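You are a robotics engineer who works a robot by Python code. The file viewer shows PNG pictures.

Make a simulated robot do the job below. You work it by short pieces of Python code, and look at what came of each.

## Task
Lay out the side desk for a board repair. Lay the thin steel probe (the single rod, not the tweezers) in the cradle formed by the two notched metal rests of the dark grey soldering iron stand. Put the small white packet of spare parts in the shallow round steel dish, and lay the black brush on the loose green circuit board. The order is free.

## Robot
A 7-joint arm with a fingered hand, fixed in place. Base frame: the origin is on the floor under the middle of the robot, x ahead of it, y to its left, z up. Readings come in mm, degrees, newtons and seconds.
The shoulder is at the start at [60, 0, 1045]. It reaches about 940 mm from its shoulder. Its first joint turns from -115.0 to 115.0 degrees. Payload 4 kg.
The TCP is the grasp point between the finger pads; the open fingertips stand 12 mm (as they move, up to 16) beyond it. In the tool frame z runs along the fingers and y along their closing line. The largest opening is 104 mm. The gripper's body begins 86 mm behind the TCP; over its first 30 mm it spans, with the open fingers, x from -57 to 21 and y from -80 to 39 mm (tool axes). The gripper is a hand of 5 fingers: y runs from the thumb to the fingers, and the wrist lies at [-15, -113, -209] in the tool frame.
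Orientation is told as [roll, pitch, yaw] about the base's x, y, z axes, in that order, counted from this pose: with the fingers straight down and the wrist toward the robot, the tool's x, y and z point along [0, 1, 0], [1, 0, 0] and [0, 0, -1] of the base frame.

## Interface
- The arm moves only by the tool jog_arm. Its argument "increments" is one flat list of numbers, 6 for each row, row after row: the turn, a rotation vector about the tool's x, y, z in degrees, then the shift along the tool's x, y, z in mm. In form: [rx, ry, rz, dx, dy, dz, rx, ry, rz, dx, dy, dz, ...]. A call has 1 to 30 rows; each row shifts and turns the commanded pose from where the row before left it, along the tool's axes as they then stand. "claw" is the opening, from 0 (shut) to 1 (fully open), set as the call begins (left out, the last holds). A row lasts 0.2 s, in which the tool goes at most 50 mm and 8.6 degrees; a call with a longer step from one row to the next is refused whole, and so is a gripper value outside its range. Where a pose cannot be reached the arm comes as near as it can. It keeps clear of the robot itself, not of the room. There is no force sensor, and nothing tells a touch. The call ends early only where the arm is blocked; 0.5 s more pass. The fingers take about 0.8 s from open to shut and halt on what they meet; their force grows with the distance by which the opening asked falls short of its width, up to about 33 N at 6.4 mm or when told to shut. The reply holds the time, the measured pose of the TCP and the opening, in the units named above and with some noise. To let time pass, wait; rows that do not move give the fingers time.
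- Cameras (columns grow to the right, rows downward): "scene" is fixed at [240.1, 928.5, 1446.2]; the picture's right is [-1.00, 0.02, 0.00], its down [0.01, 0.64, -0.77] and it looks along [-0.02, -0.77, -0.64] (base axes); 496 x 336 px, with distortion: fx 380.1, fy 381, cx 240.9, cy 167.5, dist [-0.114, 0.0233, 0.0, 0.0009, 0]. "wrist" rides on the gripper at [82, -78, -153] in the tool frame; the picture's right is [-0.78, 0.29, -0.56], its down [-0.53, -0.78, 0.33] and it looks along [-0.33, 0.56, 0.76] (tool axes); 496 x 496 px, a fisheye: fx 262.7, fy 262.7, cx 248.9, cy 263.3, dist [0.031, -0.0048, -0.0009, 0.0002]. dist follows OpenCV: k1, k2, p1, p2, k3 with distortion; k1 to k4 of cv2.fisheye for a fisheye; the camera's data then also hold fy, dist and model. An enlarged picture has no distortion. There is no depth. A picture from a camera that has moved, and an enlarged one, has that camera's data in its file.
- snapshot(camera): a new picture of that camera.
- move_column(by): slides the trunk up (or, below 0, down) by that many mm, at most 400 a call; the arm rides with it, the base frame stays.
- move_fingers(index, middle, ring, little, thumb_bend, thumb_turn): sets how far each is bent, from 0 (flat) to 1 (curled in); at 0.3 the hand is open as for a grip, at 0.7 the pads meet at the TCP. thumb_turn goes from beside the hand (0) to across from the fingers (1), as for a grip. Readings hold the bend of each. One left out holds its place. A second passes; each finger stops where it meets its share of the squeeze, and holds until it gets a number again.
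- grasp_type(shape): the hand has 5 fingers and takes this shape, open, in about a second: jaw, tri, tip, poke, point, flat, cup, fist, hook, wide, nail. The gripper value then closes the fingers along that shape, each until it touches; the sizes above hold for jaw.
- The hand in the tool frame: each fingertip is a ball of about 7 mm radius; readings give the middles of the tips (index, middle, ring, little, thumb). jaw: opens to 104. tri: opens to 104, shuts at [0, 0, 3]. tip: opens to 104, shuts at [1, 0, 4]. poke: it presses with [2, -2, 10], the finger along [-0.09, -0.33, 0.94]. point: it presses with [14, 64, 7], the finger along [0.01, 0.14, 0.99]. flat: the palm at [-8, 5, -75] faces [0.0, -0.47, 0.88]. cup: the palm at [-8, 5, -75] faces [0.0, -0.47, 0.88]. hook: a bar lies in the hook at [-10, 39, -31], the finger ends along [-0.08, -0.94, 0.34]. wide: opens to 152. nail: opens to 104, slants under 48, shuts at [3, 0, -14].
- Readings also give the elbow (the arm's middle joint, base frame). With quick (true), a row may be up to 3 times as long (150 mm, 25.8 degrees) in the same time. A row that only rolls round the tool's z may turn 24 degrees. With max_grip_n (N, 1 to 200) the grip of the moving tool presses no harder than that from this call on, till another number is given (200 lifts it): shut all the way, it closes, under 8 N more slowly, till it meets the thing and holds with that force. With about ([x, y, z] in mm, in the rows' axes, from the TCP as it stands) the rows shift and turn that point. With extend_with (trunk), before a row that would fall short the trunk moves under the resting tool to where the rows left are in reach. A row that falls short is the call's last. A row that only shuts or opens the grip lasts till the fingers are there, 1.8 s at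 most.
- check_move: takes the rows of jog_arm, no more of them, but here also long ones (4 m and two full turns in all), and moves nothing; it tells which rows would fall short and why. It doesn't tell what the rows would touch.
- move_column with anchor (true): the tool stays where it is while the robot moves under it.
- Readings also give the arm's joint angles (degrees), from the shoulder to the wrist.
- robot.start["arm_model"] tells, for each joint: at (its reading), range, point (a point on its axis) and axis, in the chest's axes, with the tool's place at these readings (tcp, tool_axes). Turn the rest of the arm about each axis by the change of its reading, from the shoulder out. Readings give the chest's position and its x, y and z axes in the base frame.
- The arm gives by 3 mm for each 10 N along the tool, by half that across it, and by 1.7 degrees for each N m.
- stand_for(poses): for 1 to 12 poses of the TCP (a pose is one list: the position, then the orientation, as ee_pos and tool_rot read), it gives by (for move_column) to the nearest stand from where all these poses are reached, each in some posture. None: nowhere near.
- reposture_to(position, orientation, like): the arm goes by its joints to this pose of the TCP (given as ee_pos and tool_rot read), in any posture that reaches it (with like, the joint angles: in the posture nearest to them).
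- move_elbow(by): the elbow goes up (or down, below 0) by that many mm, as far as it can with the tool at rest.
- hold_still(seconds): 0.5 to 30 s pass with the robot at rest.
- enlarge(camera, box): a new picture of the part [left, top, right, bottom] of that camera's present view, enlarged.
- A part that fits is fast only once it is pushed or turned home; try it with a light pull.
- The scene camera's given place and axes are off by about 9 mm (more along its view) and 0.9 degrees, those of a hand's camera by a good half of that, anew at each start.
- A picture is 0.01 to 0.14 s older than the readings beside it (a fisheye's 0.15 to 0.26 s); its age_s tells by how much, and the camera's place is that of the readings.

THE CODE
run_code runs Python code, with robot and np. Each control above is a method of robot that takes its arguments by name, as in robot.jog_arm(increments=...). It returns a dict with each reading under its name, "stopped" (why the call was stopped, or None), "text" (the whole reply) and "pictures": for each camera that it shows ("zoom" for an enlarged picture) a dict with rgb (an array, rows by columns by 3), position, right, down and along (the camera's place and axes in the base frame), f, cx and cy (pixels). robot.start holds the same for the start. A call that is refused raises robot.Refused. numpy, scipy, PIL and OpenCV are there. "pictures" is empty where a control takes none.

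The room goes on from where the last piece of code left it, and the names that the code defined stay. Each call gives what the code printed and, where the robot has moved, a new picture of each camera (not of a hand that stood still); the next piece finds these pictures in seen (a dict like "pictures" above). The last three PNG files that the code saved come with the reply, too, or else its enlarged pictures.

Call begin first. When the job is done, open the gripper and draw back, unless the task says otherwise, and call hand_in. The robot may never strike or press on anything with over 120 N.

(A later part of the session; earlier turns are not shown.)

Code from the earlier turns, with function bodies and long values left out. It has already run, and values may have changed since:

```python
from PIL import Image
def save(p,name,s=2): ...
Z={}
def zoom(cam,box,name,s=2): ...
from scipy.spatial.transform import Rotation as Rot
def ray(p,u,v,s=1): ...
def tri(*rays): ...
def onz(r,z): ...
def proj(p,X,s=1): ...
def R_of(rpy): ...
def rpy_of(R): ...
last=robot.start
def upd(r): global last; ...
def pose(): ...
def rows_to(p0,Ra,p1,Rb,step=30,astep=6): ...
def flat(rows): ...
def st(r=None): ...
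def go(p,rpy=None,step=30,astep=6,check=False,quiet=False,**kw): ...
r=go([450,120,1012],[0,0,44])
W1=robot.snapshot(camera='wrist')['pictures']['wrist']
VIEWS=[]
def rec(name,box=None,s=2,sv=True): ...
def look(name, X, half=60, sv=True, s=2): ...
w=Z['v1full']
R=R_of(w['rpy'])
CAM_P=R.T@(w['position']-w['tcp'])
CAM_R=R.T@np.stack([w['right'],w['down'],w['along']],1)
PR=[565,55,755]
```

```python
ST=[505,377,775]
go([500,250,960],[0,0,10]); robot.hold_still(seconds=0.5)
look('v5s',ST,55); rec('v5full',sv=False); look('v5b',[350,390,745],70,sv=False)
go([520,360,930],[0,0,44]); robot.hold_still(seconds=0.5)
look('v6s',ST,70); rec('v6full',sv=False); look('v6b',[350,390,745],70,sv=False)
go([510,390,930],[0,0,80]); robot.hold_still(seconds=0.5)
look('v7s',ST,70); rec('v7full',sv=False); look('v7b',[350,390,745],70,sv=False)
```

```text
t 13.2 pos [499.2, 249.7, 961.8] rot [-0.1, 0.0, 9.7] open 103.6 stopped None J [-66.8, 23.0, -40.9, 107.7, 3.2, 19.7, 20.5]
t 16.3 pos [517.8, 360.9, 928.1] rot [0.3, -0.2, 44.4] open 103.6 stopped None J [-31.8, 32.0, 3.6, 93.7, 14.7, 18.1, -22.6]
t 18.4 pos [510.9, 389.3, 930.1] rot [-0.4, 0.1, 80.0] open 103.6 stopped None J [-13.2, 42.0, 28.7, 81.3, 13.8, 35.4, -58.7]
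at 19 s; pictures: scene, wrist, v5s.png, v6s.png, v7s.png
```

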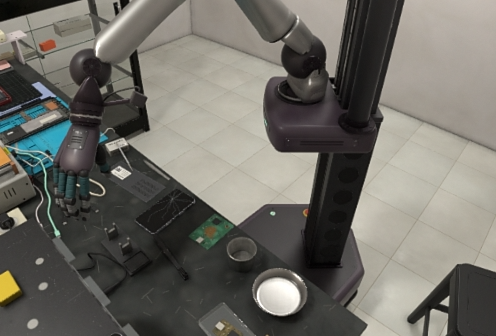

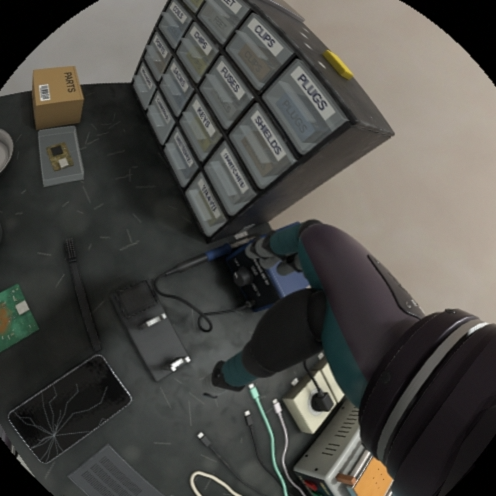

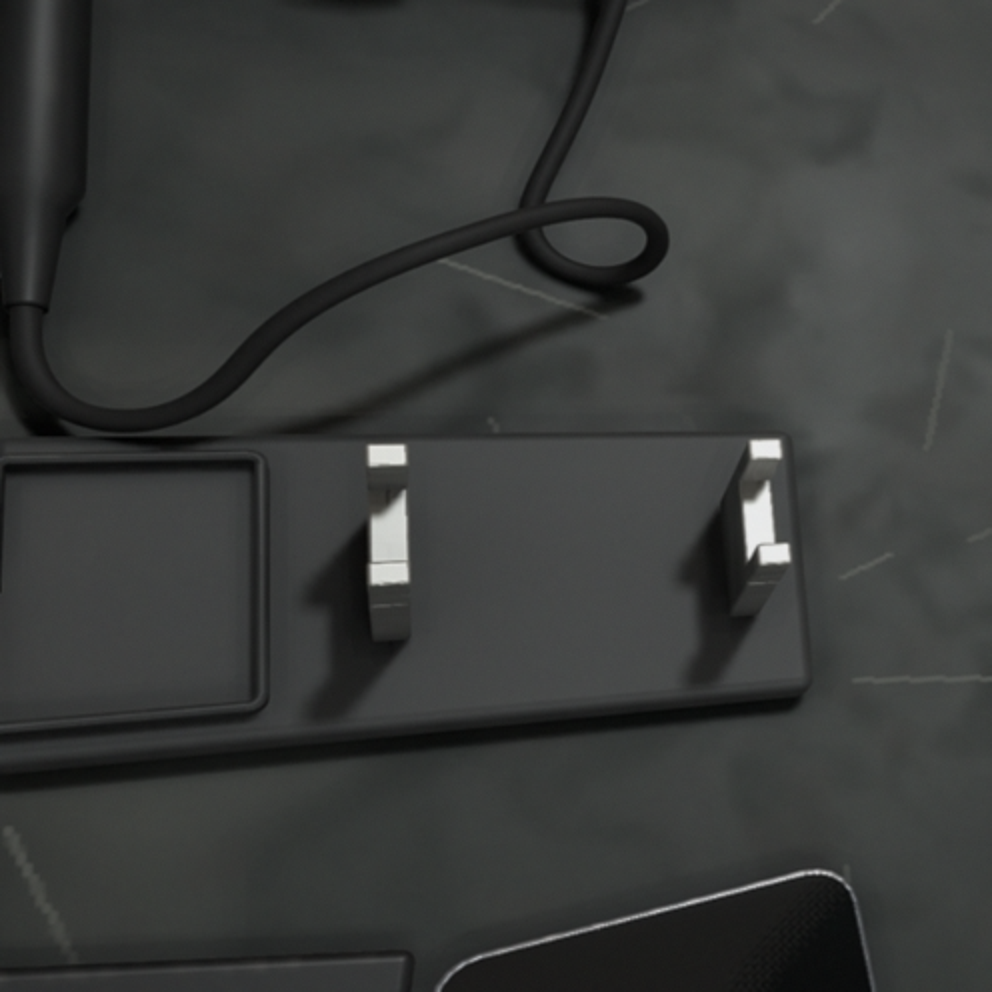

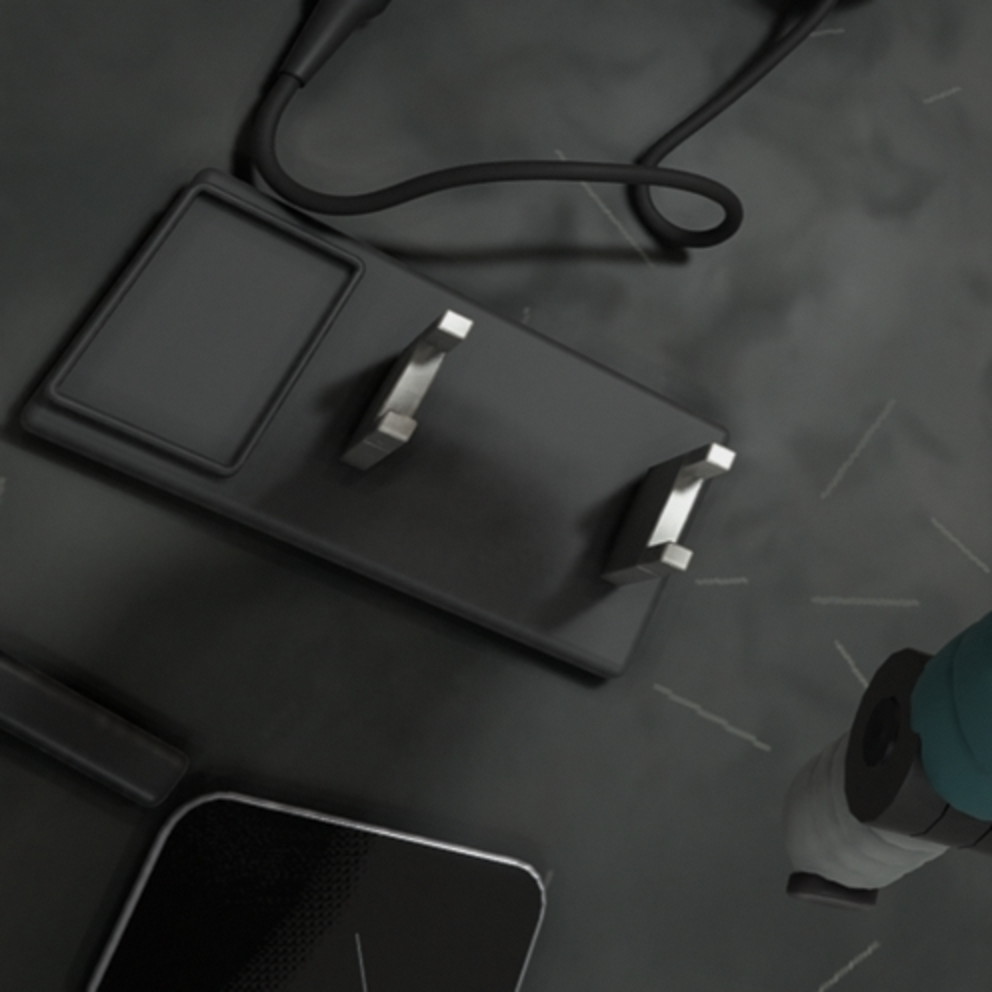

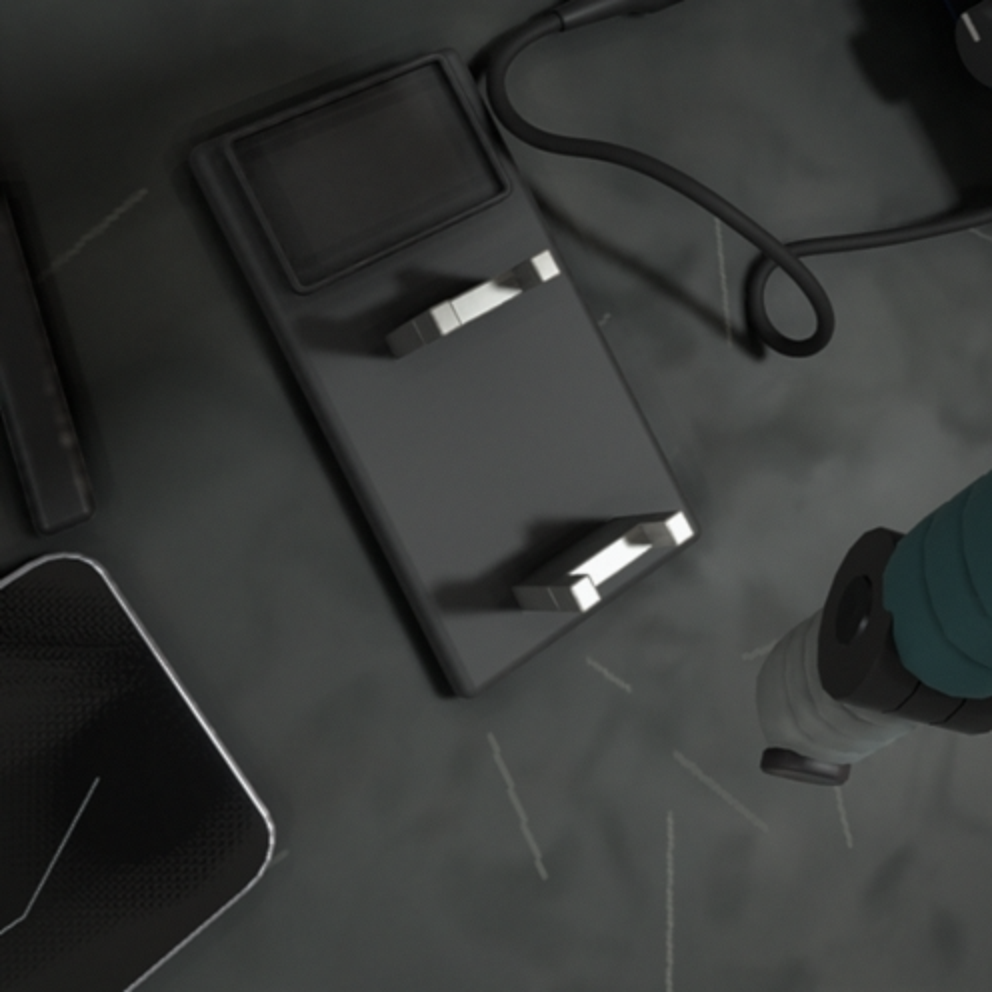

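```python
def hold(t=0.5,q=False):
    r=upd(robot.hold_still(seconds=t))
    if not q: st(r)
    return r
hold()
BB=[345,385,748]
go([400,370,930],[0,0,80]); hold()
look('v8b',BB,90); rec('v8full',sv=False); look('v8d',[152,507,760],70,sv=False)
go([380,330,930],[0,0,35]); hold()
look('v9b',BB,90); rec('v9full',sv=False)
go([200,480,960],[0,0,75]); hold()
look('v10d',[170,480,760],90); rec('v10full',sv=False); look('v10b',BB,70,sv=False)
```

```text
t 19.4 pos [510.8, 389.0, 929.8] rot [-0.3, 0.3, 79.9] open 103.6 stopped None J [-13.1, 42.0, 28.8, 81.3, 13.8, 35.4, -58.7]
t 20.6 pos [401.8, 370.7, 930.3] rot [0.2, -0.3, 79.8] open 103.6 stopped None J [-8.7, 29.5, 36.1, 104.2, 19.2, 24.0, -58.8]
t 21.1 pos [401.5, 370.9, 930.3] rot [0.3, -0.2, 79.9] open 103.6 stopped None J [-8.7, 29.5, 36.1, 104.1, 19.2, 24.2, -58.8]
t 23.3 pos [380.0, 327.6, 930.1] rot [-0.1, 0.0, 35.4] open 103.6 stopped None J [-71.1, 16.6, -27.4, 119.0, 2.4, 9.7, 9.5]
t 23.8 pos [379.7, 327.5, 930.4] rot [-0.2, 0.0, 35.4] open 103.6 stopped None J [-71.3, 16.6, -27.6, 119.0, 2.3, 9.8, 9.6]
t 26.0 pos [199.5, 481.7, 959.2] rot [-0.2, -0.1, 74.6] open 103.6 stopped None J [-73.5, 17.6, -2.3, 109.2, 8.8, 16.3, -10.9]
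t 26.5 pos [199.4, 483.5, 959.7] rot [-0.1, -0.2, 74.6] open 103.6 stopped None J [-73.5, 17.6, -2.3, 109.1, 8.8, 16.2, -10.9]
at 27 s; pictures: scene, wrist, v8b.png, v9b.png, v10d.png
```

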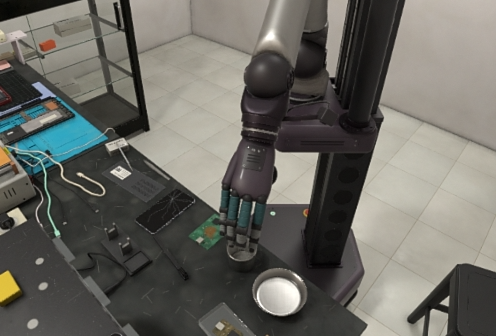

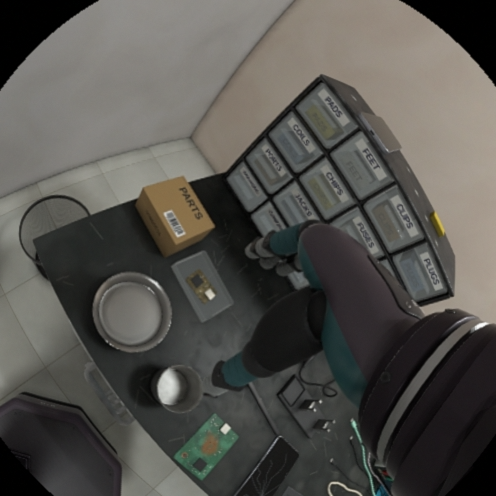

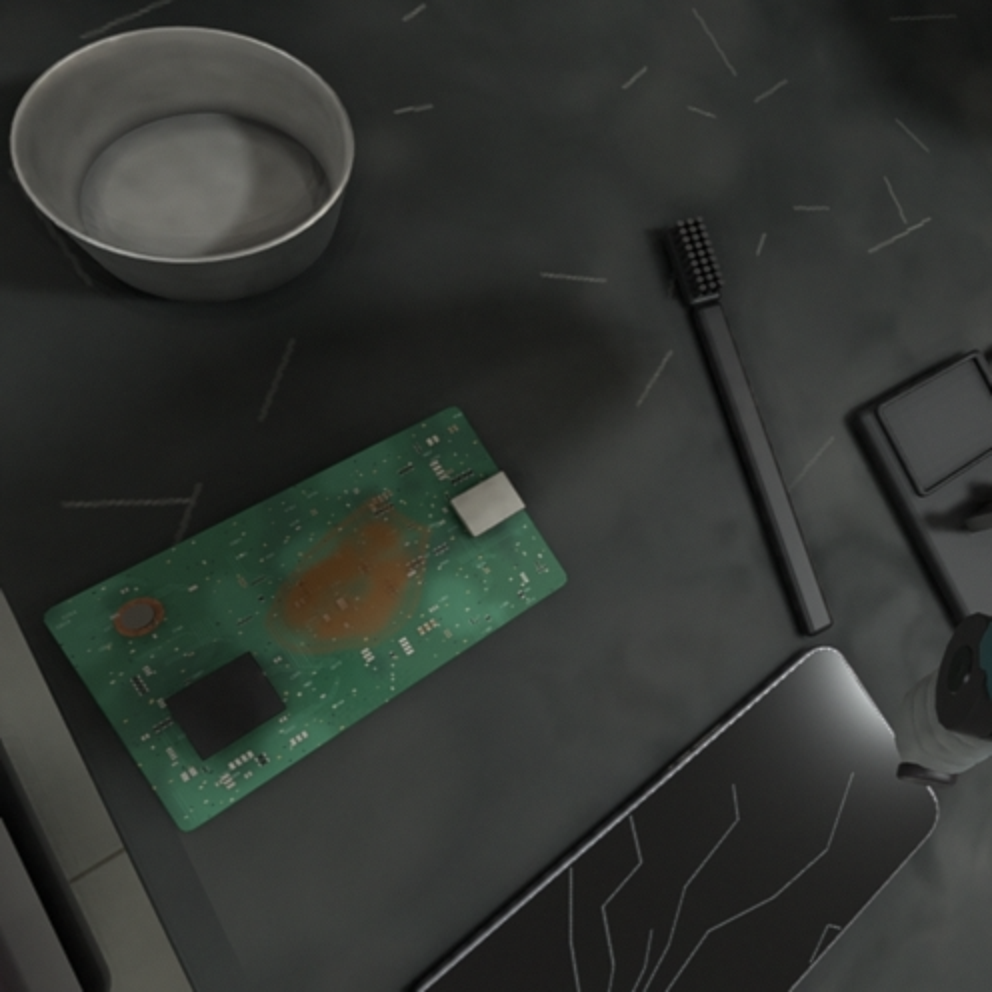

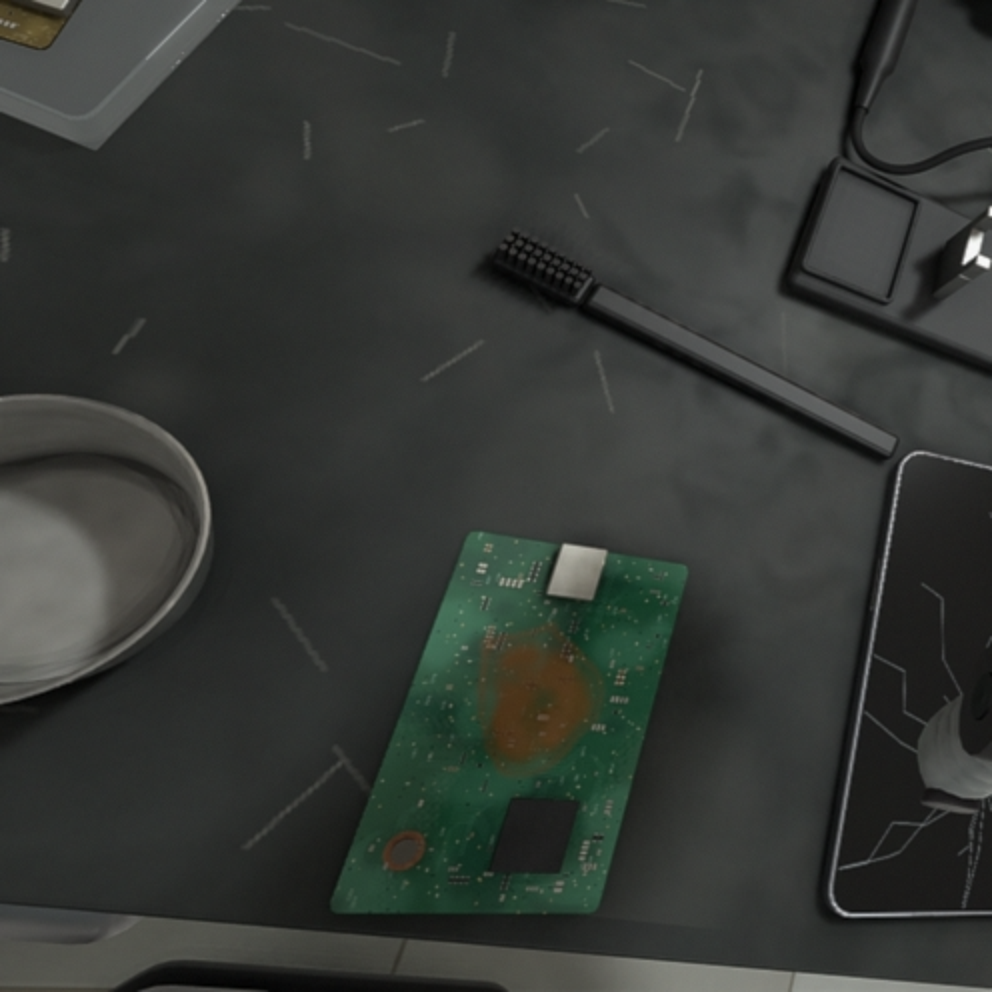

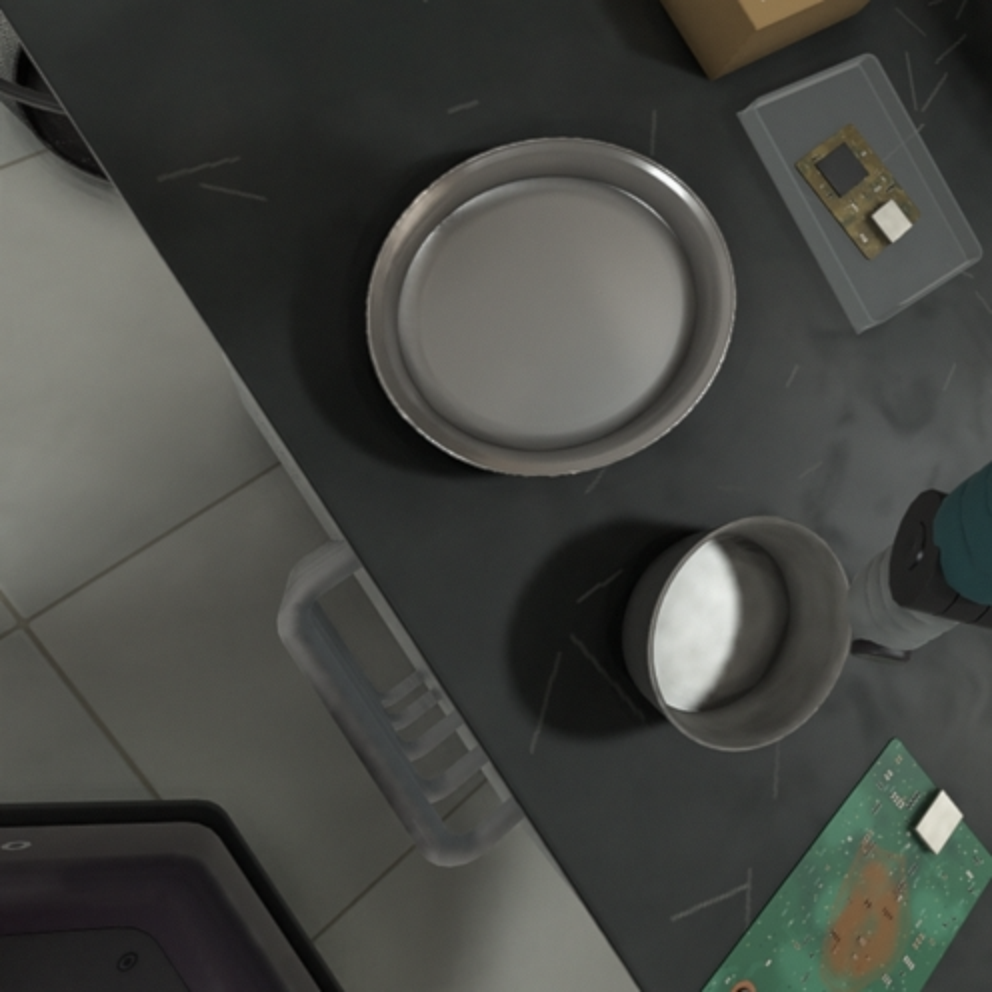

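```python
from scipy.optimize import least_squares
OBS={
'v1c':dict(L1=(579,289),L2=(722,338),L3=(701,439),L4=(551,393),tip=(554,420),tw=(548,603),sh1=(637,475)),
'v2p':dict(L1=(399,101),L2=(620,180),L3=(573,310),L4=(335,236),tip=(333,273),tw=(283,524),sh1=(451,350),sh2=(745,546),end=(801,583),BL=(794,420),TL=(929,524),TR=(793,764),BR=(612,657),s1=(364,546),s2=(801,389),s3=(797,180)),
'v3p':dict(L1=(622,71),L2=(753,226),L3=(651,314),L4=(509,151),tip=(489,179),tw=(312,366),sh1=(534,288),sh2=(662,609),end=(688,680),BL=(774,516),TL=(839,692),TR=(581,866),BR=(496,655),s1=(364,423),s2=(799,498),s3=(899,307)),
'v4p':dict(L1=(158,316),L2=(432,262),L3=(480,395),L4=(208,465),tip=(236,496),tw=(377,705),sh1=(401,490),sh2=(779,479),end=(843,477),BL=(746,363),TL=(912,373),TR=(926,601),BR=(752,607),s1=(458,676),s2=(729,338),s3=(594,167)),
'v1a':dict(A=(551,379),B=(497,437),C=(794,544),D=(749,603),s4=(747,805),s5=(853,882),s6=(902,781),s7=(918,703),bend=(305,741),nB=(484,481),nD=(732,641)),
'v5s':dict(A=(387,455),B=(389,573),C=(765,449),D=(774,554),s6=(853,681),s7=(928,449),nB=(391,605),nD=(760,583)),
'v6s':dict(A=(455,323),B=(397,425),C=(720,457),D=(676,556),s4=(656,686),s5=(769,749),s6=(813,600),s7=(824,497),bend=(170,778)),
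'v7s':dict(A=(544,265),B=(444,318),C=(679,527),D=(585,593),s4=(490,735),s5=(545,878),s6=(676,754),s7=(745,657),bend=(66,522),nB=(420,333),nD=(554,598)),
'v1b':dict(u1=(478,504),u2=(522,522),u3=(490,556),u4=(446,538),c1=(358,686),c2=(425,711),c3=(384,756),c4=(313,732),btn=(229,687),s8=(384,349),s9=(455,340),s10=(75,638),bend=(862,540),P1=(385,472),P2=(609,568),P3=(413,803),P4=(138,712),bneck=(571,321),bhead=(494,250)),
'v8b':dict(u1=(502,472),u2=(524,506),u3=(473,535),u4=(452,500),c1=(250,652),c2=(286,704),c3=(205,759),c4=(168,704),btn=(139,614),s8=(542,274),s9=(606,280),s10=(64,504),bend=(819,628),P1=(457,404),P2=(569,580),P3=(185,833),P4=(43,614),bneck=(708,301),bhead=(690,221)),
'v9b':dict(u1=(563,544),u2=(607,549),u3=(594,600),u4=(548,595),c1=(512,798),c2=(580,801),c3=(562,873),c4=(490,872),btn=(405,850),s8=(423,380),s9=(483,342),s10=(245,848),bend=(893,443),P1=(469,531),P2=(688,564),P3=(598,914),P4=(329,913),bneck=(589,288),bhead=(507,240)),
'v10d':dict(u1=(942,790),u2=(962,817),u3=(937,853),u4=(916,827),s10=(673,918),P1=(894,737)),
}
names=sorted({k for v in OBS.values() for k in v}); vn=list(OBS)
RAW={(v,k):ray(Z[v],*uv,2) for v in OBS for k,uv in OBS[v].items()}
X0=np.array([tri(*[RAW[v,k] for v in OBS if k in OBS[v]])[0] for k in names])
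def cor(r,Rt,c,e=np.zeros(6)):
    o,d=r
    return o+Rt@c[:3]+e[:3], Rot.from_rotvec(np.radians(e[3:])).apply(Rt@Rot.from_rotvec(np.radians(c[3:])).apply(Rt.T@d))
def res(x):
    c=x[:6];E=x[6:6+6*len(vn)].reshape(-1,6);X=x[6+6*len(vn):].reshape(-1,3)
    out=[c[:3]/4,c[3:]/0.45,(E[:,:3]/0.5).ravel(),(E[:,3:]/0.15).ravel()]
    for i,v in enumerate(vn):
        Rt=R_of(Z[v]['rpy']); ks=list(OBS[v])
        o=RAW[v,ks[0]][0]+Rt@c[:3]+E[i,:3]
        D=np.array([RAW[v,k][1] for k in ks])
        M=Rot.from_rotvec(np.radians(E[i,3:])).as_matrix()@Rt@Rot.from_rotvec(np.radians(c[3:])).as_matrix()@Rt.T
        D=D@M.T; V=X[[names.index(k) for k in ks]]-o; V/=np.linalg.norm(V,axis=1)[:,None]
        out.append((np.cross(D,V)/0.001).ravel())
    return np.concatenate(out)
x0=np.concatenate([np.zeros(6+6*len(vn)),X0.ravel()])
sol=least_squares(res,x0,loss='soft_l1')
CAL=sol.x[:6]; cov=np.linalg.inv(sol.jac.T@sol.jac)
print('cal',np.round(CAL,2).tolist(),'sd',np.round(np.sqrt(np.diag(cov))[:6],2).tolist(),'rms',np.sqrt(np.mean(sol.fun**2)))
print(np.round(sol.x[6:6+6*len(vn)].reshape(-1,6),2).tolist())
PT=dict(zip(names,sol.x[6+6*len(vn):].reshape(-1,3)))
for k,x in zip(names,X0): print(k,PT[k],x)
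print(robot.snapshot(camera='wrist').keys())
```

```text
cal [-1.82, 0.05, 0.23, 0.15, 0.04, 0.66] sd [1.29, 1.4, 4.01, 0.22, 0.2, 0.2] rms 4.165068961912352
[[0.05, -0.08, 0.1, -0.05, -0.08, -0.07], [0.26, 0.08, -0.15, 0.07, -0.06, 0.02], [-0.07, -0.04, 0.04, -0.04, 0.02, 0.0], [-0.24, 0.04, 0.0, 0.0, 0.09, 0.04], [0.16, -0.04, -0.02, -0.02, -0.03, -0.12], [-0.17, 0.12, -0.06, 0.13, 0.04, 0.1], [0.03, 0.2, 0.24, 0.06, -0.02, 0.01], [-0.24, -0.23, -0.14, -0.12, 0.16, -0.07], [-0.06, -0.24, 0.26, -0.04, 0.03, -0.21], [-0.14, 0.23, -0.06, 0.06, 0.05, 0.2], [0.34, -0.04, -0.52, 0.0, -0.09, 0.02], [0.11, -0.02, 0.19, -0.03, -0.27, 0.02]]
A [490.9 402.8 776.1] [488.4 404.6 779.4]
B [475.5 387.4 776.5] [473.4 389.3 779.3]
BL [614.3  36.1 743. ] [610.2  39.4 753.7]
BR [559.1   5.2 754.3] [555.5   9.6 769. ]
C [533.1 360.1 776.1] [530.6 362.7 780. ]
D [517.7 344.9 776.4] [515.6 347.5 779.9]
L1 [555.6 140.2 724.2] [555.1 143.7 722.2]
L2 [599.5 107.7 722.5] [599.9 111.6 720. ]
L3 [578.8  80.3 723.1] [579.1  83.7 721.2]
L4 [535.  113.  724.1] [534.5 116.  722.5]
P1 [301.3 379.7 729.5] [299.  382.  728.1]
P2 [350.2 339.4 728.5] [348.1 341.1 731.1]
P3 [288.9 265.9 730.1] [288.  267.1 731.3]
P4 [240.3 306.6 729.1] [238.9 307.3 729.5]
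TL [637.    0.  746.2] [632.4   4.6 757.1]
TR [588.1 -33.4 744.1] [585.2 -28.1 755.6]
bend [430.4 341.6 731.2] [428.4 343.9 733.6]
bhead [342.5 457.  744.1] [339.  457.6 747.3]
bneck [358.9 435.3 735.9] [355.5 436.2 739.4]
btn [258.1 310.1 731.4] [256.7 311.  732. ]
c1 [283.2 306.2 729.3] [281.9 307.3 730.6]
c2 [296.4 295.3 729.9] [295.1 296.6 731. ]
c3 [285.6 281.6 732.1] [284.5 282.8 733.3]
c4 [272.3 292.6 731. ] [271.1 293.5 732.1]
end [600.6   1.8 749.6] [597.1   5.9 760.5]
nB [474.5 386.1 761.6] [472.4 388.2 764.1]
nD [516.7 343.8 761.2] [514.7 346.5 764.7]
s1 [523.5  46.7 723.9] [522.   48.6 735.5]
s10 [231.8 331.3 728.5] [229.9 332.7 726.6]
s2 [626.2  41.7 723.9] [621.5  44.9 735.6]
s3 [645.6  94.2 721. ] [639.9  96.1 732.7]
s4 [521.9 317.4 727. ] [519.8 320.8 730.2]
s5 [541.7 293.4 727.2] [539.7 297.2 730.5]
s6 [563.5 319.2 727.2] [542.5 320.6 751.8]
s7 [575.1 341.1 727.4] [572.5 344.3 732.2]
s8 [307.8 427.4 727.9] [304.9 428.4 729.8]
s9 [326.3 432.6 727.2] [323.3 433.6 729.3]
sh1 [548.7  79.9 732.9] [548.7  82.9 731.4]
sh2 [591.   15.  750.4] [587.8  18.6 760.8]
tip [532.4 104.9 725.2] [532.  107.8 723.6]
tw [510.   56.8 729.6] [510.   59.3 728.8]
u1 [320.7 363.6 734.1] [318.7 366.2 732.7]
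u2 [330.2 355.8 734.6] [328.4 358.4 733.2]
u3 [320.8 344.6 734.5] [319.  347.  732.9]
u4 [311.4 352.5 733.8] [309.6 354.8 732.3]
dict_keys(['stopped', 'text', 'taken', 'pictures'])
at 27 s; pictures: none, as the robot has not moved
```

```python
f=res(sol.x); i=6+6*len(vn)
for v in vn:
    n=len(OBS[v]); e=np.linalg.norm(f[i:i+3*n].reshape(-1,3),axis=1); i+=3*n
    print(v,{k:round(float(x),1) for k,x in zip(OBS[v],e)})
for v in ['v2p','v3p','v4p','v1c']:
    print(v,{k:Z[v][k] for k in Z[v] if k not in('rgb',)})
print(robot.snapshot(camera='wrist')['taken'])
```

```text
v1c {'L1': 0.7, 'L2': 0.6, 'L3': 0.5, 'L4': 0.6, 'tip': 0.2, 'tw': 0.8, 'sh1': 0.3}
v2p {'L1': 0.2, 'L2': 0.0, 'L3': 0.6, 'L4': 0.5, 'tip': 0.5, 'tw': 0.5, 'sh1': 0.8, 'sh2': 0.1, 'end': 0.5, 'BL': 0.1, 'TL': 0.5, 'TR': 0.5, 'BR': 8.3, 's1': 0.5, 's2': 0.4, 's3': 0.4}
v3p {'L1': 0.1, 'L2': 0.4, 'L3': 0.4, 'L4': 0.3, 'tip': 0.6, 'tw': 0.8, 'sh1': 0.9, 'sh2': 0.2, 'end': 1.1, 'BL': 0.4, 'TL': 0.6, 'TR': 0.3, 'BR': 1.3, 's1': 0.5, 's2': 0.1, 's3': 0.3}
v4p {'L1': 0.5, 'L2': 0.4, 'L3': 0.3, 'L4': 0.4, 'tip': 0.1, 'tw': 0.3, 'sh1': 0.3, 'sh2': 0.2, 'end': 0.5, 'BL': 0.3, 'TL': 0.4, 'TR': 0.3, 'BR': 4.4, 's1': 0.1, 's2': 0.2, 's3': 0.1}
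v1a {'A': 0.3, 'B': 0.8, 'C': 0.2, 'D': 0.6, 's4': 0.0, 's5': 0.4, 's6': 0.4, 's7': 1.0, 'bend': 0.3, 'nB': 0.2, 'nD': 1.0}
v5s {'A': 0.5, 'B': 0.4, 'C': 0.6, 'D': 0.5, 's6': 96.6, 's7': 0.4, 'nB': 0.4, 'nD': 0.8}
v6s {'A': 0.1, 'B': 0.1, 'C': 0.8, 'D': 0.4, 's4': 0.1, 's5': 0.2, 's6': 0.7, 's7': 0.3, 'bend': 0.9}
v7s {'A': 0.1, 'B': 0.1, 'C': 0.5, 'D': 0.3, 's4': 0.1, 's5': 0.2, 's6': 0.7, 's7': 0.6, 'bend': 0.7, 'nB': 0.5, 'nD': 0.2}
v1b {'u1': 1.0, 'u2': 1.3, 'u3': 0.4, 'u4': 0.4, 'c1': 0.7, 'c2': 0.4, 'c3': 0.3, 'c4': 0.6, 'btn': 0.2, 's8': 0.2, 's9': 1.2, 's10': 0.2, 'bend': 1.9, 'P1': 0.9, 'P2': 0.3, 'P3': 0.5, 'P4': 0.2, 'bneck': 0.9, 'bhead': 0.3}
v8b {'u1': 0.3, 'u2': 0.6, 'u3': 1.2, 'u4': 0.6, 'c1': 0.6, 'c2': 1.5, 'c3': 0.3, 'c4': 2.1, 'btn': 0.4, 's8': 0.4, 's9': 1.4, 's10': 0.7, 'bend': 1.3, 'P1': 1.4, 'P2': 0.9, 'P3': 0.5, 'P4': 0.4, 'bneck': 0.6, 'bhead': 1.0}
v9b {'u1': 0.5, 'u2': 1.0, 'u3': 1.6, 'u4': 1.3, 'c1': 0.8, 'c2': 0.8, 'c3': 0.4, 'c4': 1.9, 'btn': 0.3, 's8': 0.3, 's9': 0.6, 's10': 0.4, 'bend': 2.7, 'P1': 0.1, 'P2': 0.7, 'P3': 0.7, 'P4': 0.4, 'bneck': 1.2, 'bhead': 1.3}
v10d {'u1': 0.2, 'u2': 1.5, 'u3': 0.9, 'u4': 0.8, 's10': 0.6, 'P1': 0.9}
v2p {'position': array([ 477.3,   55.3, 1083.1]), 'right': array([ 0.8, -0.4,  0.6]), 'down': array([-0.2, -0.9, -0.3]), 'along': array([ 0.6,  0.1, -0.8]), 'f': 703.8, 'cx': 560.0, 'cy': 0.3, 'age_s': 0.255, 'tcp': array([589. ,  49.5, 929.2]), 'rpy': array([ 0.1,  0.2, 44. ]), 'name': 'v2p'}
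v3p {'position': array([ 502.9,   26.3, 1083.9]), 'right': array([0.8, 0.1, 0.6]), 'down': array([ 0.3, -0.9, -0.3]), 'along': array([ 0.5,  0.5, -0.8]), 'f': 653.2, 'cx': 585.7, 'cy': -28.3, 'age_s': 0.223, 'tcp': array([599.9,  79.7, 930.5]), 'rpy': array([ 0.1, -0.1, 75.4]), 'name': 'v3p'}
v4p {'position': array([ 458.1,   67.2, 1083.4]), 'right': array([ 0.4, -0.7,  0.6]), 'down': array([-0.7, -0.6, -0.3]), 'along': array([ 0.6, -0.3, -0.8]), 'f': 724.7, 'cx': 598.3, 'cy': 154.3, 'age_s': 0.226, 'tcp': array([539.5,  -9.8, 929.1]), 'rpy': array([0.1, 0.1, 4.5]), 'name': 'v4p'}
v1c {'position': array([ 337.6,  125. , 1164.7]), 'right': array([ 0.7, -0.4,  0.6]), 'down': array([-0.2, -0.9, -0.3]), 'along': array([ 0.6,  0.1, -0.8]), 'f': 738.2, 'cx': 430.9, 'cy': 9.8, 'age_s': 0.25, 'tcp': array([ 450. ,  120. , 1012.5]), 'rpy': array([-0.3, -0.1, 43.9]), 'name': 'v1c'}
at 27 s; pictures: none, as the robot has not moved
```

```python
def tilt(yaw,rx=0,ry=0):
    # yaw, then turn about the tool's x and y
    return rpy_of(R_of([0,0,yaw])@Rot.from_rotvec(np.radians([rx,ry,0])).as_matrix())
go([400,250,980],[0,0,45]); 
go([520,90,900],tilt(35,25,0),check=True)
go([520,90,900],tilt(35,25,0)); hold()
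look('v11p',[570,50,735],70); rec('v11full',sv=False)
go([550,50,900],tilt(35,0,25),check=True)
go([550,50,900],tilt(35,0,25)); hold()
look('v12p',[570,50,735],70); rec('v12full',sv=False)
go([560,20,900],tilt(35,-15,-20),check=True)
go([560,20,900],tilt(35,-15,-20)); hold()
look('v13p',[570,50,735],70); rec('v13full',sv=False)
```

```text
t 29.2 pos [400.3, 251.4, 980.5] rot [0.2, 0.0, 45.4] open 103.6 stopped None J [-38.2, 4.9, -8.4, 120.6, 29.3, 20.9, -39.7]
every row is in reach
fingertips at the last pose, as now bent (base frame): [[560.0, 122.0, 874.0], [570.0, 108.0, 873.0], [581.0, 95.0, 877.0], [595.0, 87.0, 895.0], [477.0, 57.0, 925.0]]
t 31.5 pos [520.2, 87.3, 900.0] rot [-0.6, 24.8, 34.6] open 103.6 stopped None J [-24.1, 31.9, -20.8, 95.8, 22.8, 45.1, -42.5]
t 32.0 pos [520.2, 87.5, 900.4] rot [-0.7, 25.1, 34.5] open 103.6 stopped None J [-24.2, 31.9, -20.9, 95.7, 22.7, 45.1, -42.3]
every row is in reach
fingertips at the last pose, as now bent (base frame): [[595.0, 89.0, 901.0], [604.0, 78.0, 893.0], [614.0, 64.0, 889.0], [625.0, 45.0, 900.0], [502.0, 17.0, 899.0]]
t 33.8 pos [551.6, 50.7, 901.5] rot [25.4, -0.1, 35.1] open 103.5 stopped None J [9.7, 37.0, -3.6, 96.0, 60.3, 54.0, -79.4]
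t 34.3 pos [551.2, 49.5, 900.4] rot [25.4, 0.0, 35.1] open 103.5 stopped None J [9.7, 37.1, -3.6, 96.0, 60.2, 54.1, -79.4]
every row is in reach
fingertips at the last pose, as now bent (base frame): [[603.0, 59.0, 911.0], [612.0, 46.0, 916.0], [619.0, 33.0, 925.0], [618.0, 23.0, 947.0], [516.0, -14.0, 884.0]]
t 36.6 pos [559.2, 21.0, 901.1] rot [-20.5, -14.6, 37.9] open 103.5 stopped None J [-2.3, 25.2, -8.7, 122.4, 132.9, 29.7, -172.1]
t 37.1 pos [559.3, 21.1, 901.3] rot [-20.5, -14.6, 37.9] open 103.5 stopped None J [-2.3, 25.2, -8.7, 122.4, 132.9, 29.6, -172.0]
at 37 s; pictures: scene, wrist, v11p.png, v12p.png, v13p.png
```

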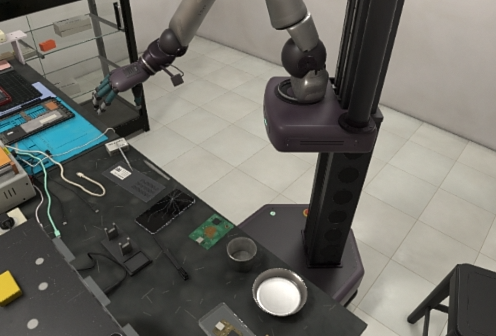

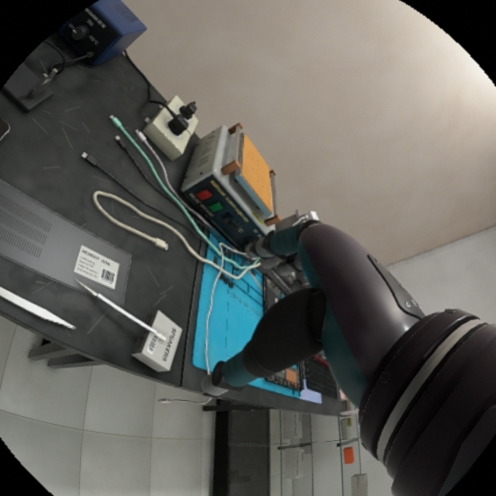

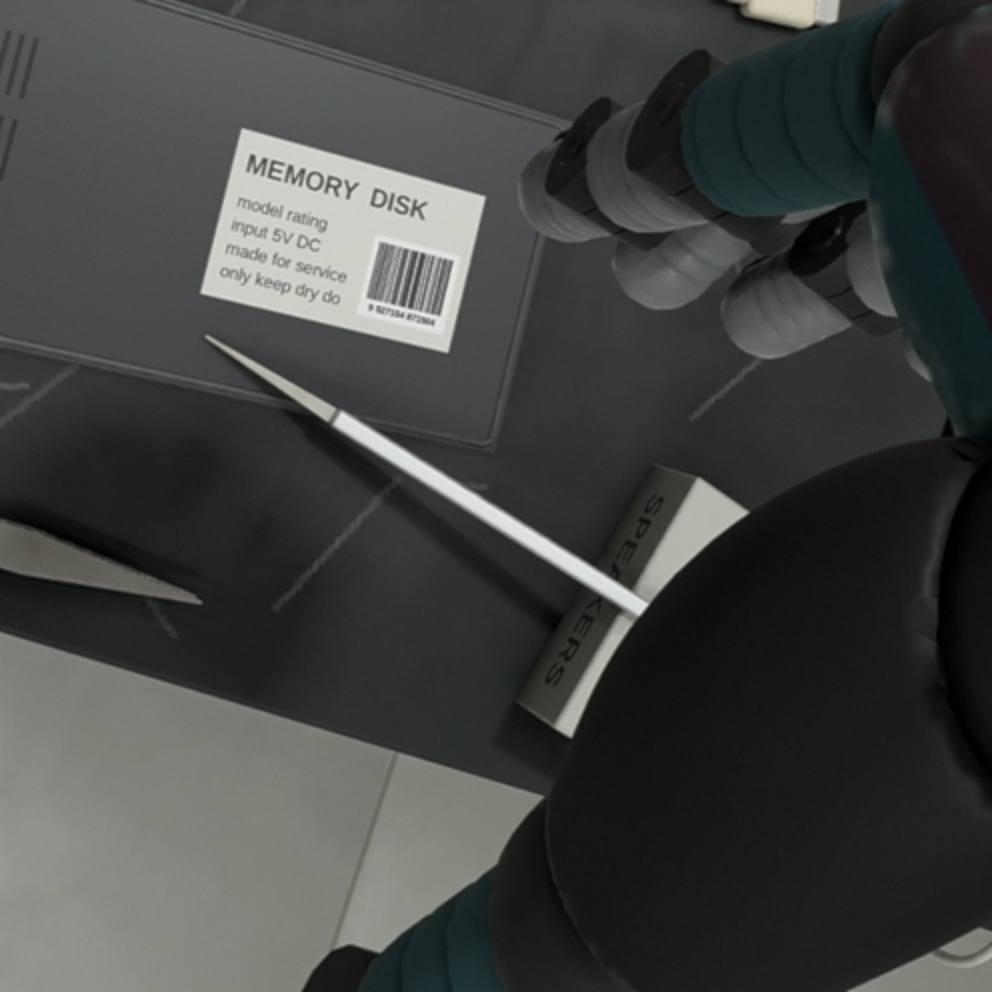

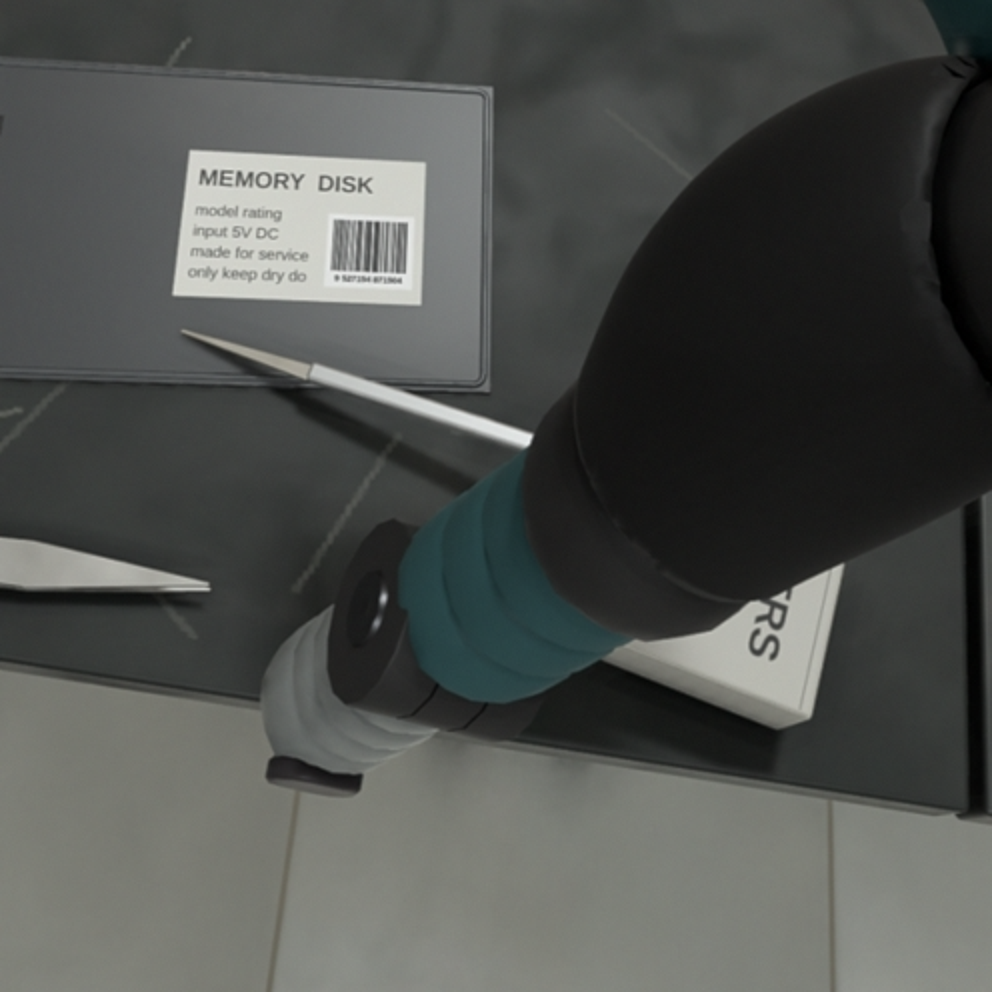

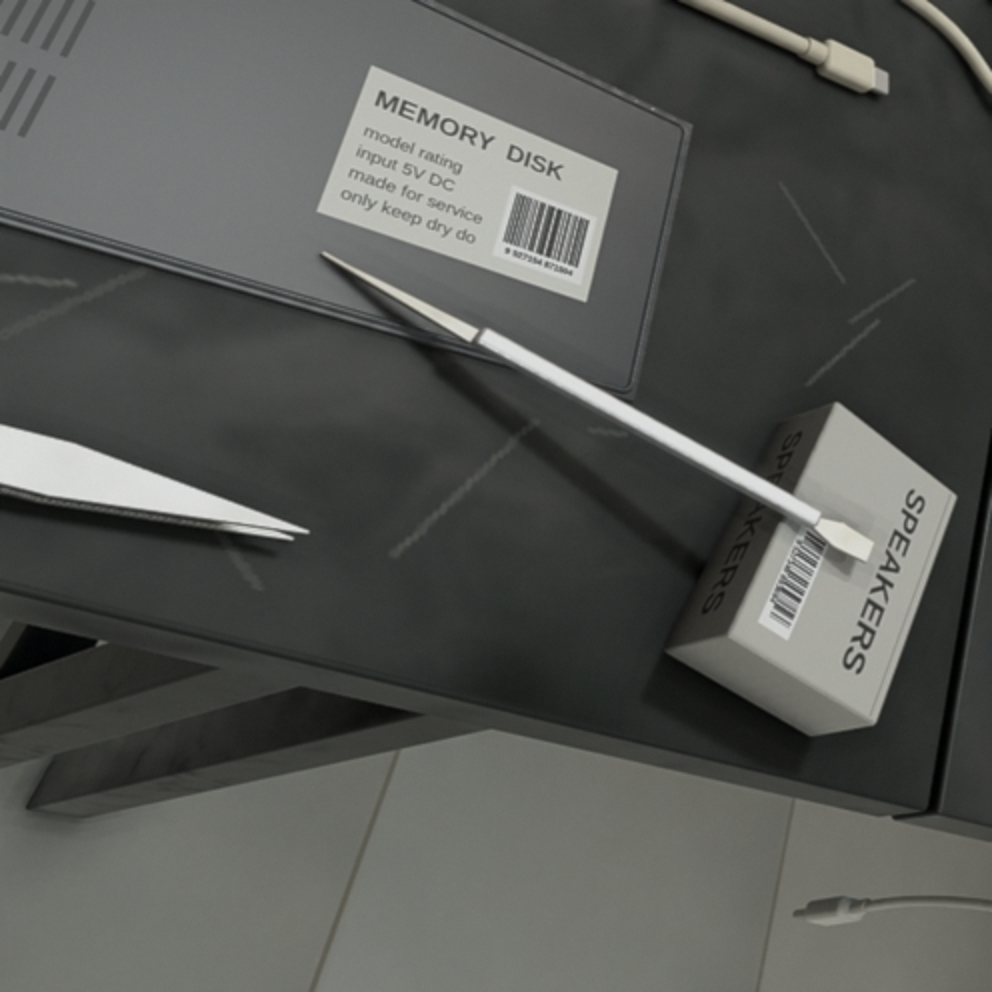

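```python
OBS['v11p']=dict(L1=(241,128),L2=(486,196),L3=(449,352),L4=(200,293),tip=(206,336),tw=(202,603),sh1=(335,416),s1=(275,610),s2=(692,418),BL=(697,476),BRb=(518,703))
OBS['v12p']=dict(L1=(190,150),L2=(426,163),L3=(421,305),L4=(172,295),tip=(181,331),tw=(210,584),sh1=(311,372),s1=(296,590),TR=(811,718),s3=(607,110),TRb=(778,729))
OBS['v13p']=dict(L1=(372,66),L2=(618,170),L3=(586,301),L4=(317,210),tip=(321,254),tw=(309,531),sh1=(479,336),sh2=(817,519),end=(869,551),BL=(836,402),TL=(957,496),TR=(876,724),BR=(728,637),s1=(393,556),s2=(808,385),s3=(781,183),BRb=(667,651),TRb=(812,736))
OBS['v2p'].update(BR=(636,655),BRb=(612,657)); OBS['v4p'].update(BRb=(728,623),TRb=(892,617)); OBS['v3p'].update(BR=(509,658),BRb=(496,655))
del OBS['v5s']['s6']
def BA():
    global names,vn,RAW,sol,CAL,PT,EV
    names=sorted({k for v in OBS.values() for k in v}); vn=list(OBS)
    RAW={(v,k):ray(Z[v],*uv,2) for v in OBS for k,uv in OBS[v].items()}
    X0=np.array([tri(*[RAW[v,k] for v in OBS if k in OBS[v]])[0] for k in names])
    sol=least_squares(res,np.concatenate([np.zeros(6+6*len(vn)),X0.ravel()]),loss='soft_l1')
    CAL=sol.x[:6]; cov=np.linalg.inv(sol.jac.T@sol.jac)
    print('cal',np.round(CAL,2).tolist(),'sd',np.round(np.sqrt(np.diag(cov))[:6],2).tolist(),'rms',np.sqrt(np.mean(sol.fun**2)))
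    EV=dict(zip(vn,sol.x[6:6+6*len(vn)].reshape(-1,6)))
    PT=dict(zip(names,sol.x[6+6*len(vn):].reshape(-1,3)))
    f=res(sol.x); i=6+6*len(vn)
    for v in vn:
        n=len(OBS[v]); e=np.linalg.norm(f[i:i+3*n].reshape(-1,3),axis=1); i+=3*n
        print(v,np.round(EV[v],2).tolist(),{k:round(float(x),1) for k,x in zip(OBS[v],e) if x>2})
BA()
for k in names: print(k,PT[k])
go([550,50,900],tilt(35,0,15)); go([550,50,900],[0,0,33]); hold()
```

```text
cal [-0.68, -0.81, -12.4, 0.03, -0.14, 0.63] sd [1.1, 1.18, 1.79, 0.17, 0.17, 0.18] rms 0.4321297349628388
v1c [0.14, -0.17, 0.07, -0.16, -0.17, -0.14] {}
v2p [0.2, 0.06, -0.19, 0.03, -0.06, -0.0] {}
v3p [-0.16, -0.07, 0.3, -0.02, 0.08, 0.05] {}
v4p [-0.16, -0.06, 0.01, -0.05, 0.06, 0.01] {}
v1a [0.16, -0.02, -0.04, -0.01, -0.03, -0.11] {}
v5s [-0.14, 0.17, -0.0, 0.11, 0.06, 0.06] {}
v6s [0.04, 0.16, 0.19, 0.07, -0.03, 0.03] {}
v7s [-0.28, -0.21, -0.12, -0.13, 0.13, -0.04] {}
v1b [-0.08, -0.25, 0.32, -0.02, 0.04, -0.22] {'bend': 2.0}
v8b [-0.14, 0.25, -0.09, 0.06, 0.06, 0.2] {'c4': 2.1}
v9b [0.37, -0.07, -0.54, -0.01, -0.1, 0.03] {'bend': 2.9}
v10d [0.11, -0.03, 0.17, -0.03, -0.21, 0.01] {}
v11p [-0.14, 0.07, 0.23, -0.0, 0.0, -0.01] {}
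v12p [0.18, 0.01, -0.31, -0.03, -0.07, -0.04] {}
v13p [-0.04, 0.16, -0.12, 0.1, 0.1, 0.07] {}
A [490.6 402.7 789.3]
B [475.2 387.3 789.6]
BL [612.2  36.2 761.1]
BR [562.1   3.8 762.5]
BRb [562.6   3.  741.5]
C [532.8 360.1 789.5]
D [517.4 344.8 789.7]
L1 [554.3 138.7 742.4]
L2 [597.3 106.4 742. ]
L3 [577.   79.5 742. ]
L4 [534.  111.9 742.5]
P1 [301.3 379.5 742.1]
P2 [350.2 339.3 741.4]
P3 [288.9 265.7 742.9]
P4 [240.3 306.5 741.6]
TL [635.4   0.3 762.6]
TR [586.4 -32.5 762.2]
TRb [585.9 -32.5 741.5]
bend [430.4 341.5 744.3]
bhead [342.4 457.  756.6]
bneck [358.9 435.3 748.4]
btn [258.2 310.  743.9]
c1 [283.2 306.  741.9]
c2 [296.4 295.1 742.6]
c3 [285.6 281.4 744.8]
c4 [272.4 292.4 743.5]
end [598.8   2.3 767.3]
nB [474.3 386.  774.9]
nD [516.4 343.8 774.7]
s1 [523.   46.4 741.1]
s10 [231.8 331.2 740.8]
s2 [624.4  41.5 741. ]
s3 [642.5  93.3 740.7]
s4 [521.8 317.4 740.3]
s5 [541.7 293.4 740.6]
s6 [563.8 319.4 740.5]
s7 [575. 341. 741.]
s8 [307.7 427.4 740.3]
s9 [326.3 432.5 739.8]
sh1 [547.8  79.3 750. ]
sh2 [589.8  15.2 766.6]
tip [531.5 103.8 743. ]
tw [509.6  56.6 747.5]
u1 [320.7 363.5 746.8]
u2 [330.2 355.6 747.3]
u3 [320.8 344.4 747.1]
u4 [311.4 352.3 746.4]
t 39.9 pos [551.6, 49.0, 899.8] rot [14.8, -0.2, 34.8] open 103.5 stopped None J [4.6, 32.5, -6.2, 101.3, 61.7, 44.3, -84.6]
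t 41.0 pos [548.9, 49.9, 900.0] rot [0.2, -0.1, 32.9] open 103.5 stopped None J [-1.0, 26.4, -5.5, 109.0, 62.5, 26.6, -89.2]
t 41.5 pos [548.9, 50.0, 900.0] rot [0.2, -0.1, 32.9] open 103.5 stopped None J [-1.0, 26.4, -5.5, 109.0, 62.5, 26.7, -89.2]
at 42 s; pictures: scene, wrist
```

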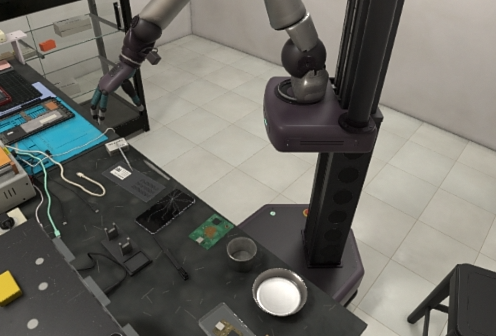

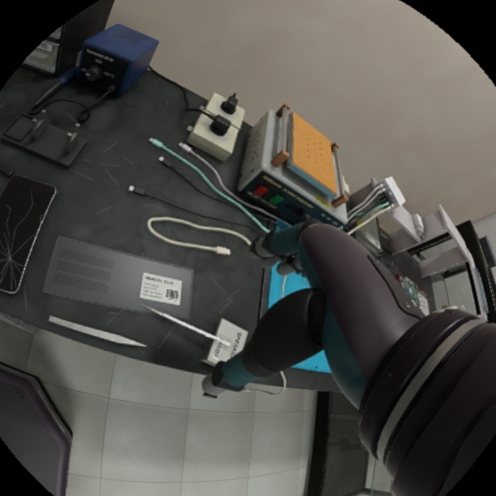

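```python
from PIL import ImageDraw
def corcam(p,c=None):
    c=CAL if c is None else c
    Rt=R_of(p['rpy']); q=dict(p); M=Rt@Rot.from_rotvec(np.radians(c[3:])).as_matrix()@Rt.T
    q['position']=p['position']+Rt@c[:3]
    for k in('right','down','along'): q[k]=M@p[k]
    return q
def res(x):
    c=x[:6];E=x[6:6+6*len(vn)].reshape(-1,6);X=x[6+6*len(vn):].reshape(-1,3)
    out=[c[:3]/10,c[3:]/0.6,(E[:,:3]/0.5).ravel(),(E[:,3:]/0.15).ravel()]
    for i,v in enumerate(vn):
        Rt=R_of(Z[v]['rpy']); ks=list(OBS[v])
        o=RAW[v,ks[0]][0]+Rt@c[:3]+E[i,:3]
        D=np.array([RAW[v,k][1] for k in ks])
        M=Rot.from_rotvec(np.radians(E[i,3:])).as_matrix()@Rt@Rot.from_rotvec(np.radians(c[3:])).as_matrix()@Rt.T
        D=D@M.T; V=X[[names.index(k) for k in ks]]-o; V/=np.linalg.norm(V,axis=1)[:,None]
        out.append((np.cross(D,V)/0.001).ravel())
    return np.concatenate(out)
BA(); print({k:PT[k] for k in ['s1','s2','s4','s9']})
def overlay(p,name,pts=None,tips=True,s=2,cals=None,lines=None):
    im=Image.fromarray(p['rgb']); im=im.resize((im.width*s,im.height*s),Image.BICUBIC); d=ImageDraw.Draw(im)
    for c,col in (cals or [(CAL,'lime')]):
        q=corcam(p,c) if 'rpy' in p else p
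        p0,R=(p['tcp'],R_of(p['rpy'])) if 'rpy' in p else pose()
        if tips:
            for t in last['fingertips']:
                X=p0+R@np.array(t); v=X-q['position']; v/=np.linalg.norm(v)
                a=np.cross(v,[0.3,0.2,1]);a/=np.linalg.norm(a);b=np.cross(v,a)
                th=np.linspace(0,2*np.pi,40)[:,None]
                d.line([tuple(u) for u in proj(q,X+7*(np.cos(th)*a+np.sin(th)*b),s)],fill=col)
        for X in (pts if pts is not None else []):
            u,v=proj(q,X,s)[0]; d.line([u-6,v,u+6,v],fill='red'); d.line([u,v-6,u,v+6],fill='red')
        for L in (lines or []):
            d.line([tuple(u) for u in proj(q,L,s)],fill='yellow')
    im.save(name+'.png')
p=rec('f1',[180,210,380,410],sv=False)
overlay(p,'f1',cals=[(CAL,'lime'),(np.zeros(6),'red')])
```

```text
cal [-0.66, -0.9, -12.92, 0.03, -0.14, 0.65] sd [1.15, 1.24, 1.79, 0.18, 0.18, 0.18] rms 0.41676194918138276
v1c [0.13, -0.16, 0.08, -0.15, -0.16, -0.14] {}
v2p [0.2, 0.06, -0.18, 0.03, -0.07, -0.0] {}
v3p [-0.16, -0.08, 0.31, -0.03, 0.08, 0.05] {}
v4p [-0.16, -0.07, 0.02, -0.05, 0.06, 0.01] {}
v1a [0.15, -0.02, -0.04, -0.01, -0.03, -0.1] {}
v5s [-0.13, 0.16, -0.0, 0.1, 0.05, 0.06] {}
v6s [0.04, 0.15, 0.19, 0.06, -0.03, 0.03] {}
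v7s [-0.28, -0.21, -0.12, -0.13, 0.14, -0.04] {}
v1b [-0.09, -0.25, 0.33, -0.02, 0.04, -0.21] {}
v8b [-0.15, 0.25, -0.09, 0.06, 0.06, 0.2] {'c4': 2.1}
v9b [0.38, -0.07, -0.54, -0.02, -0.11, 0.03] {'bend': 2.9}
v10d [0.11, -0.02, 0.17, -0.02, -0.22, 0.02] {}
v11p [-0.17, 0.08, 0.23, 0.0, 0.02, -0.02] {}
v12p [0.16, 0.03, -0.29, -0.02, -0.06, -0.04] {}
v13p [0.0, 0.14, -0.15, 0.09, 0.09, 0.07] {}
{'s1': array([523. ,  46.3, 741.1]), 's2': array([624.6,  41.4, 741.1]), 's4': array([521.8, 317.3, 740.9]), 's9': array([326.3, 432.4, 740.3])}
at 42 s; pictures: f1.png
```

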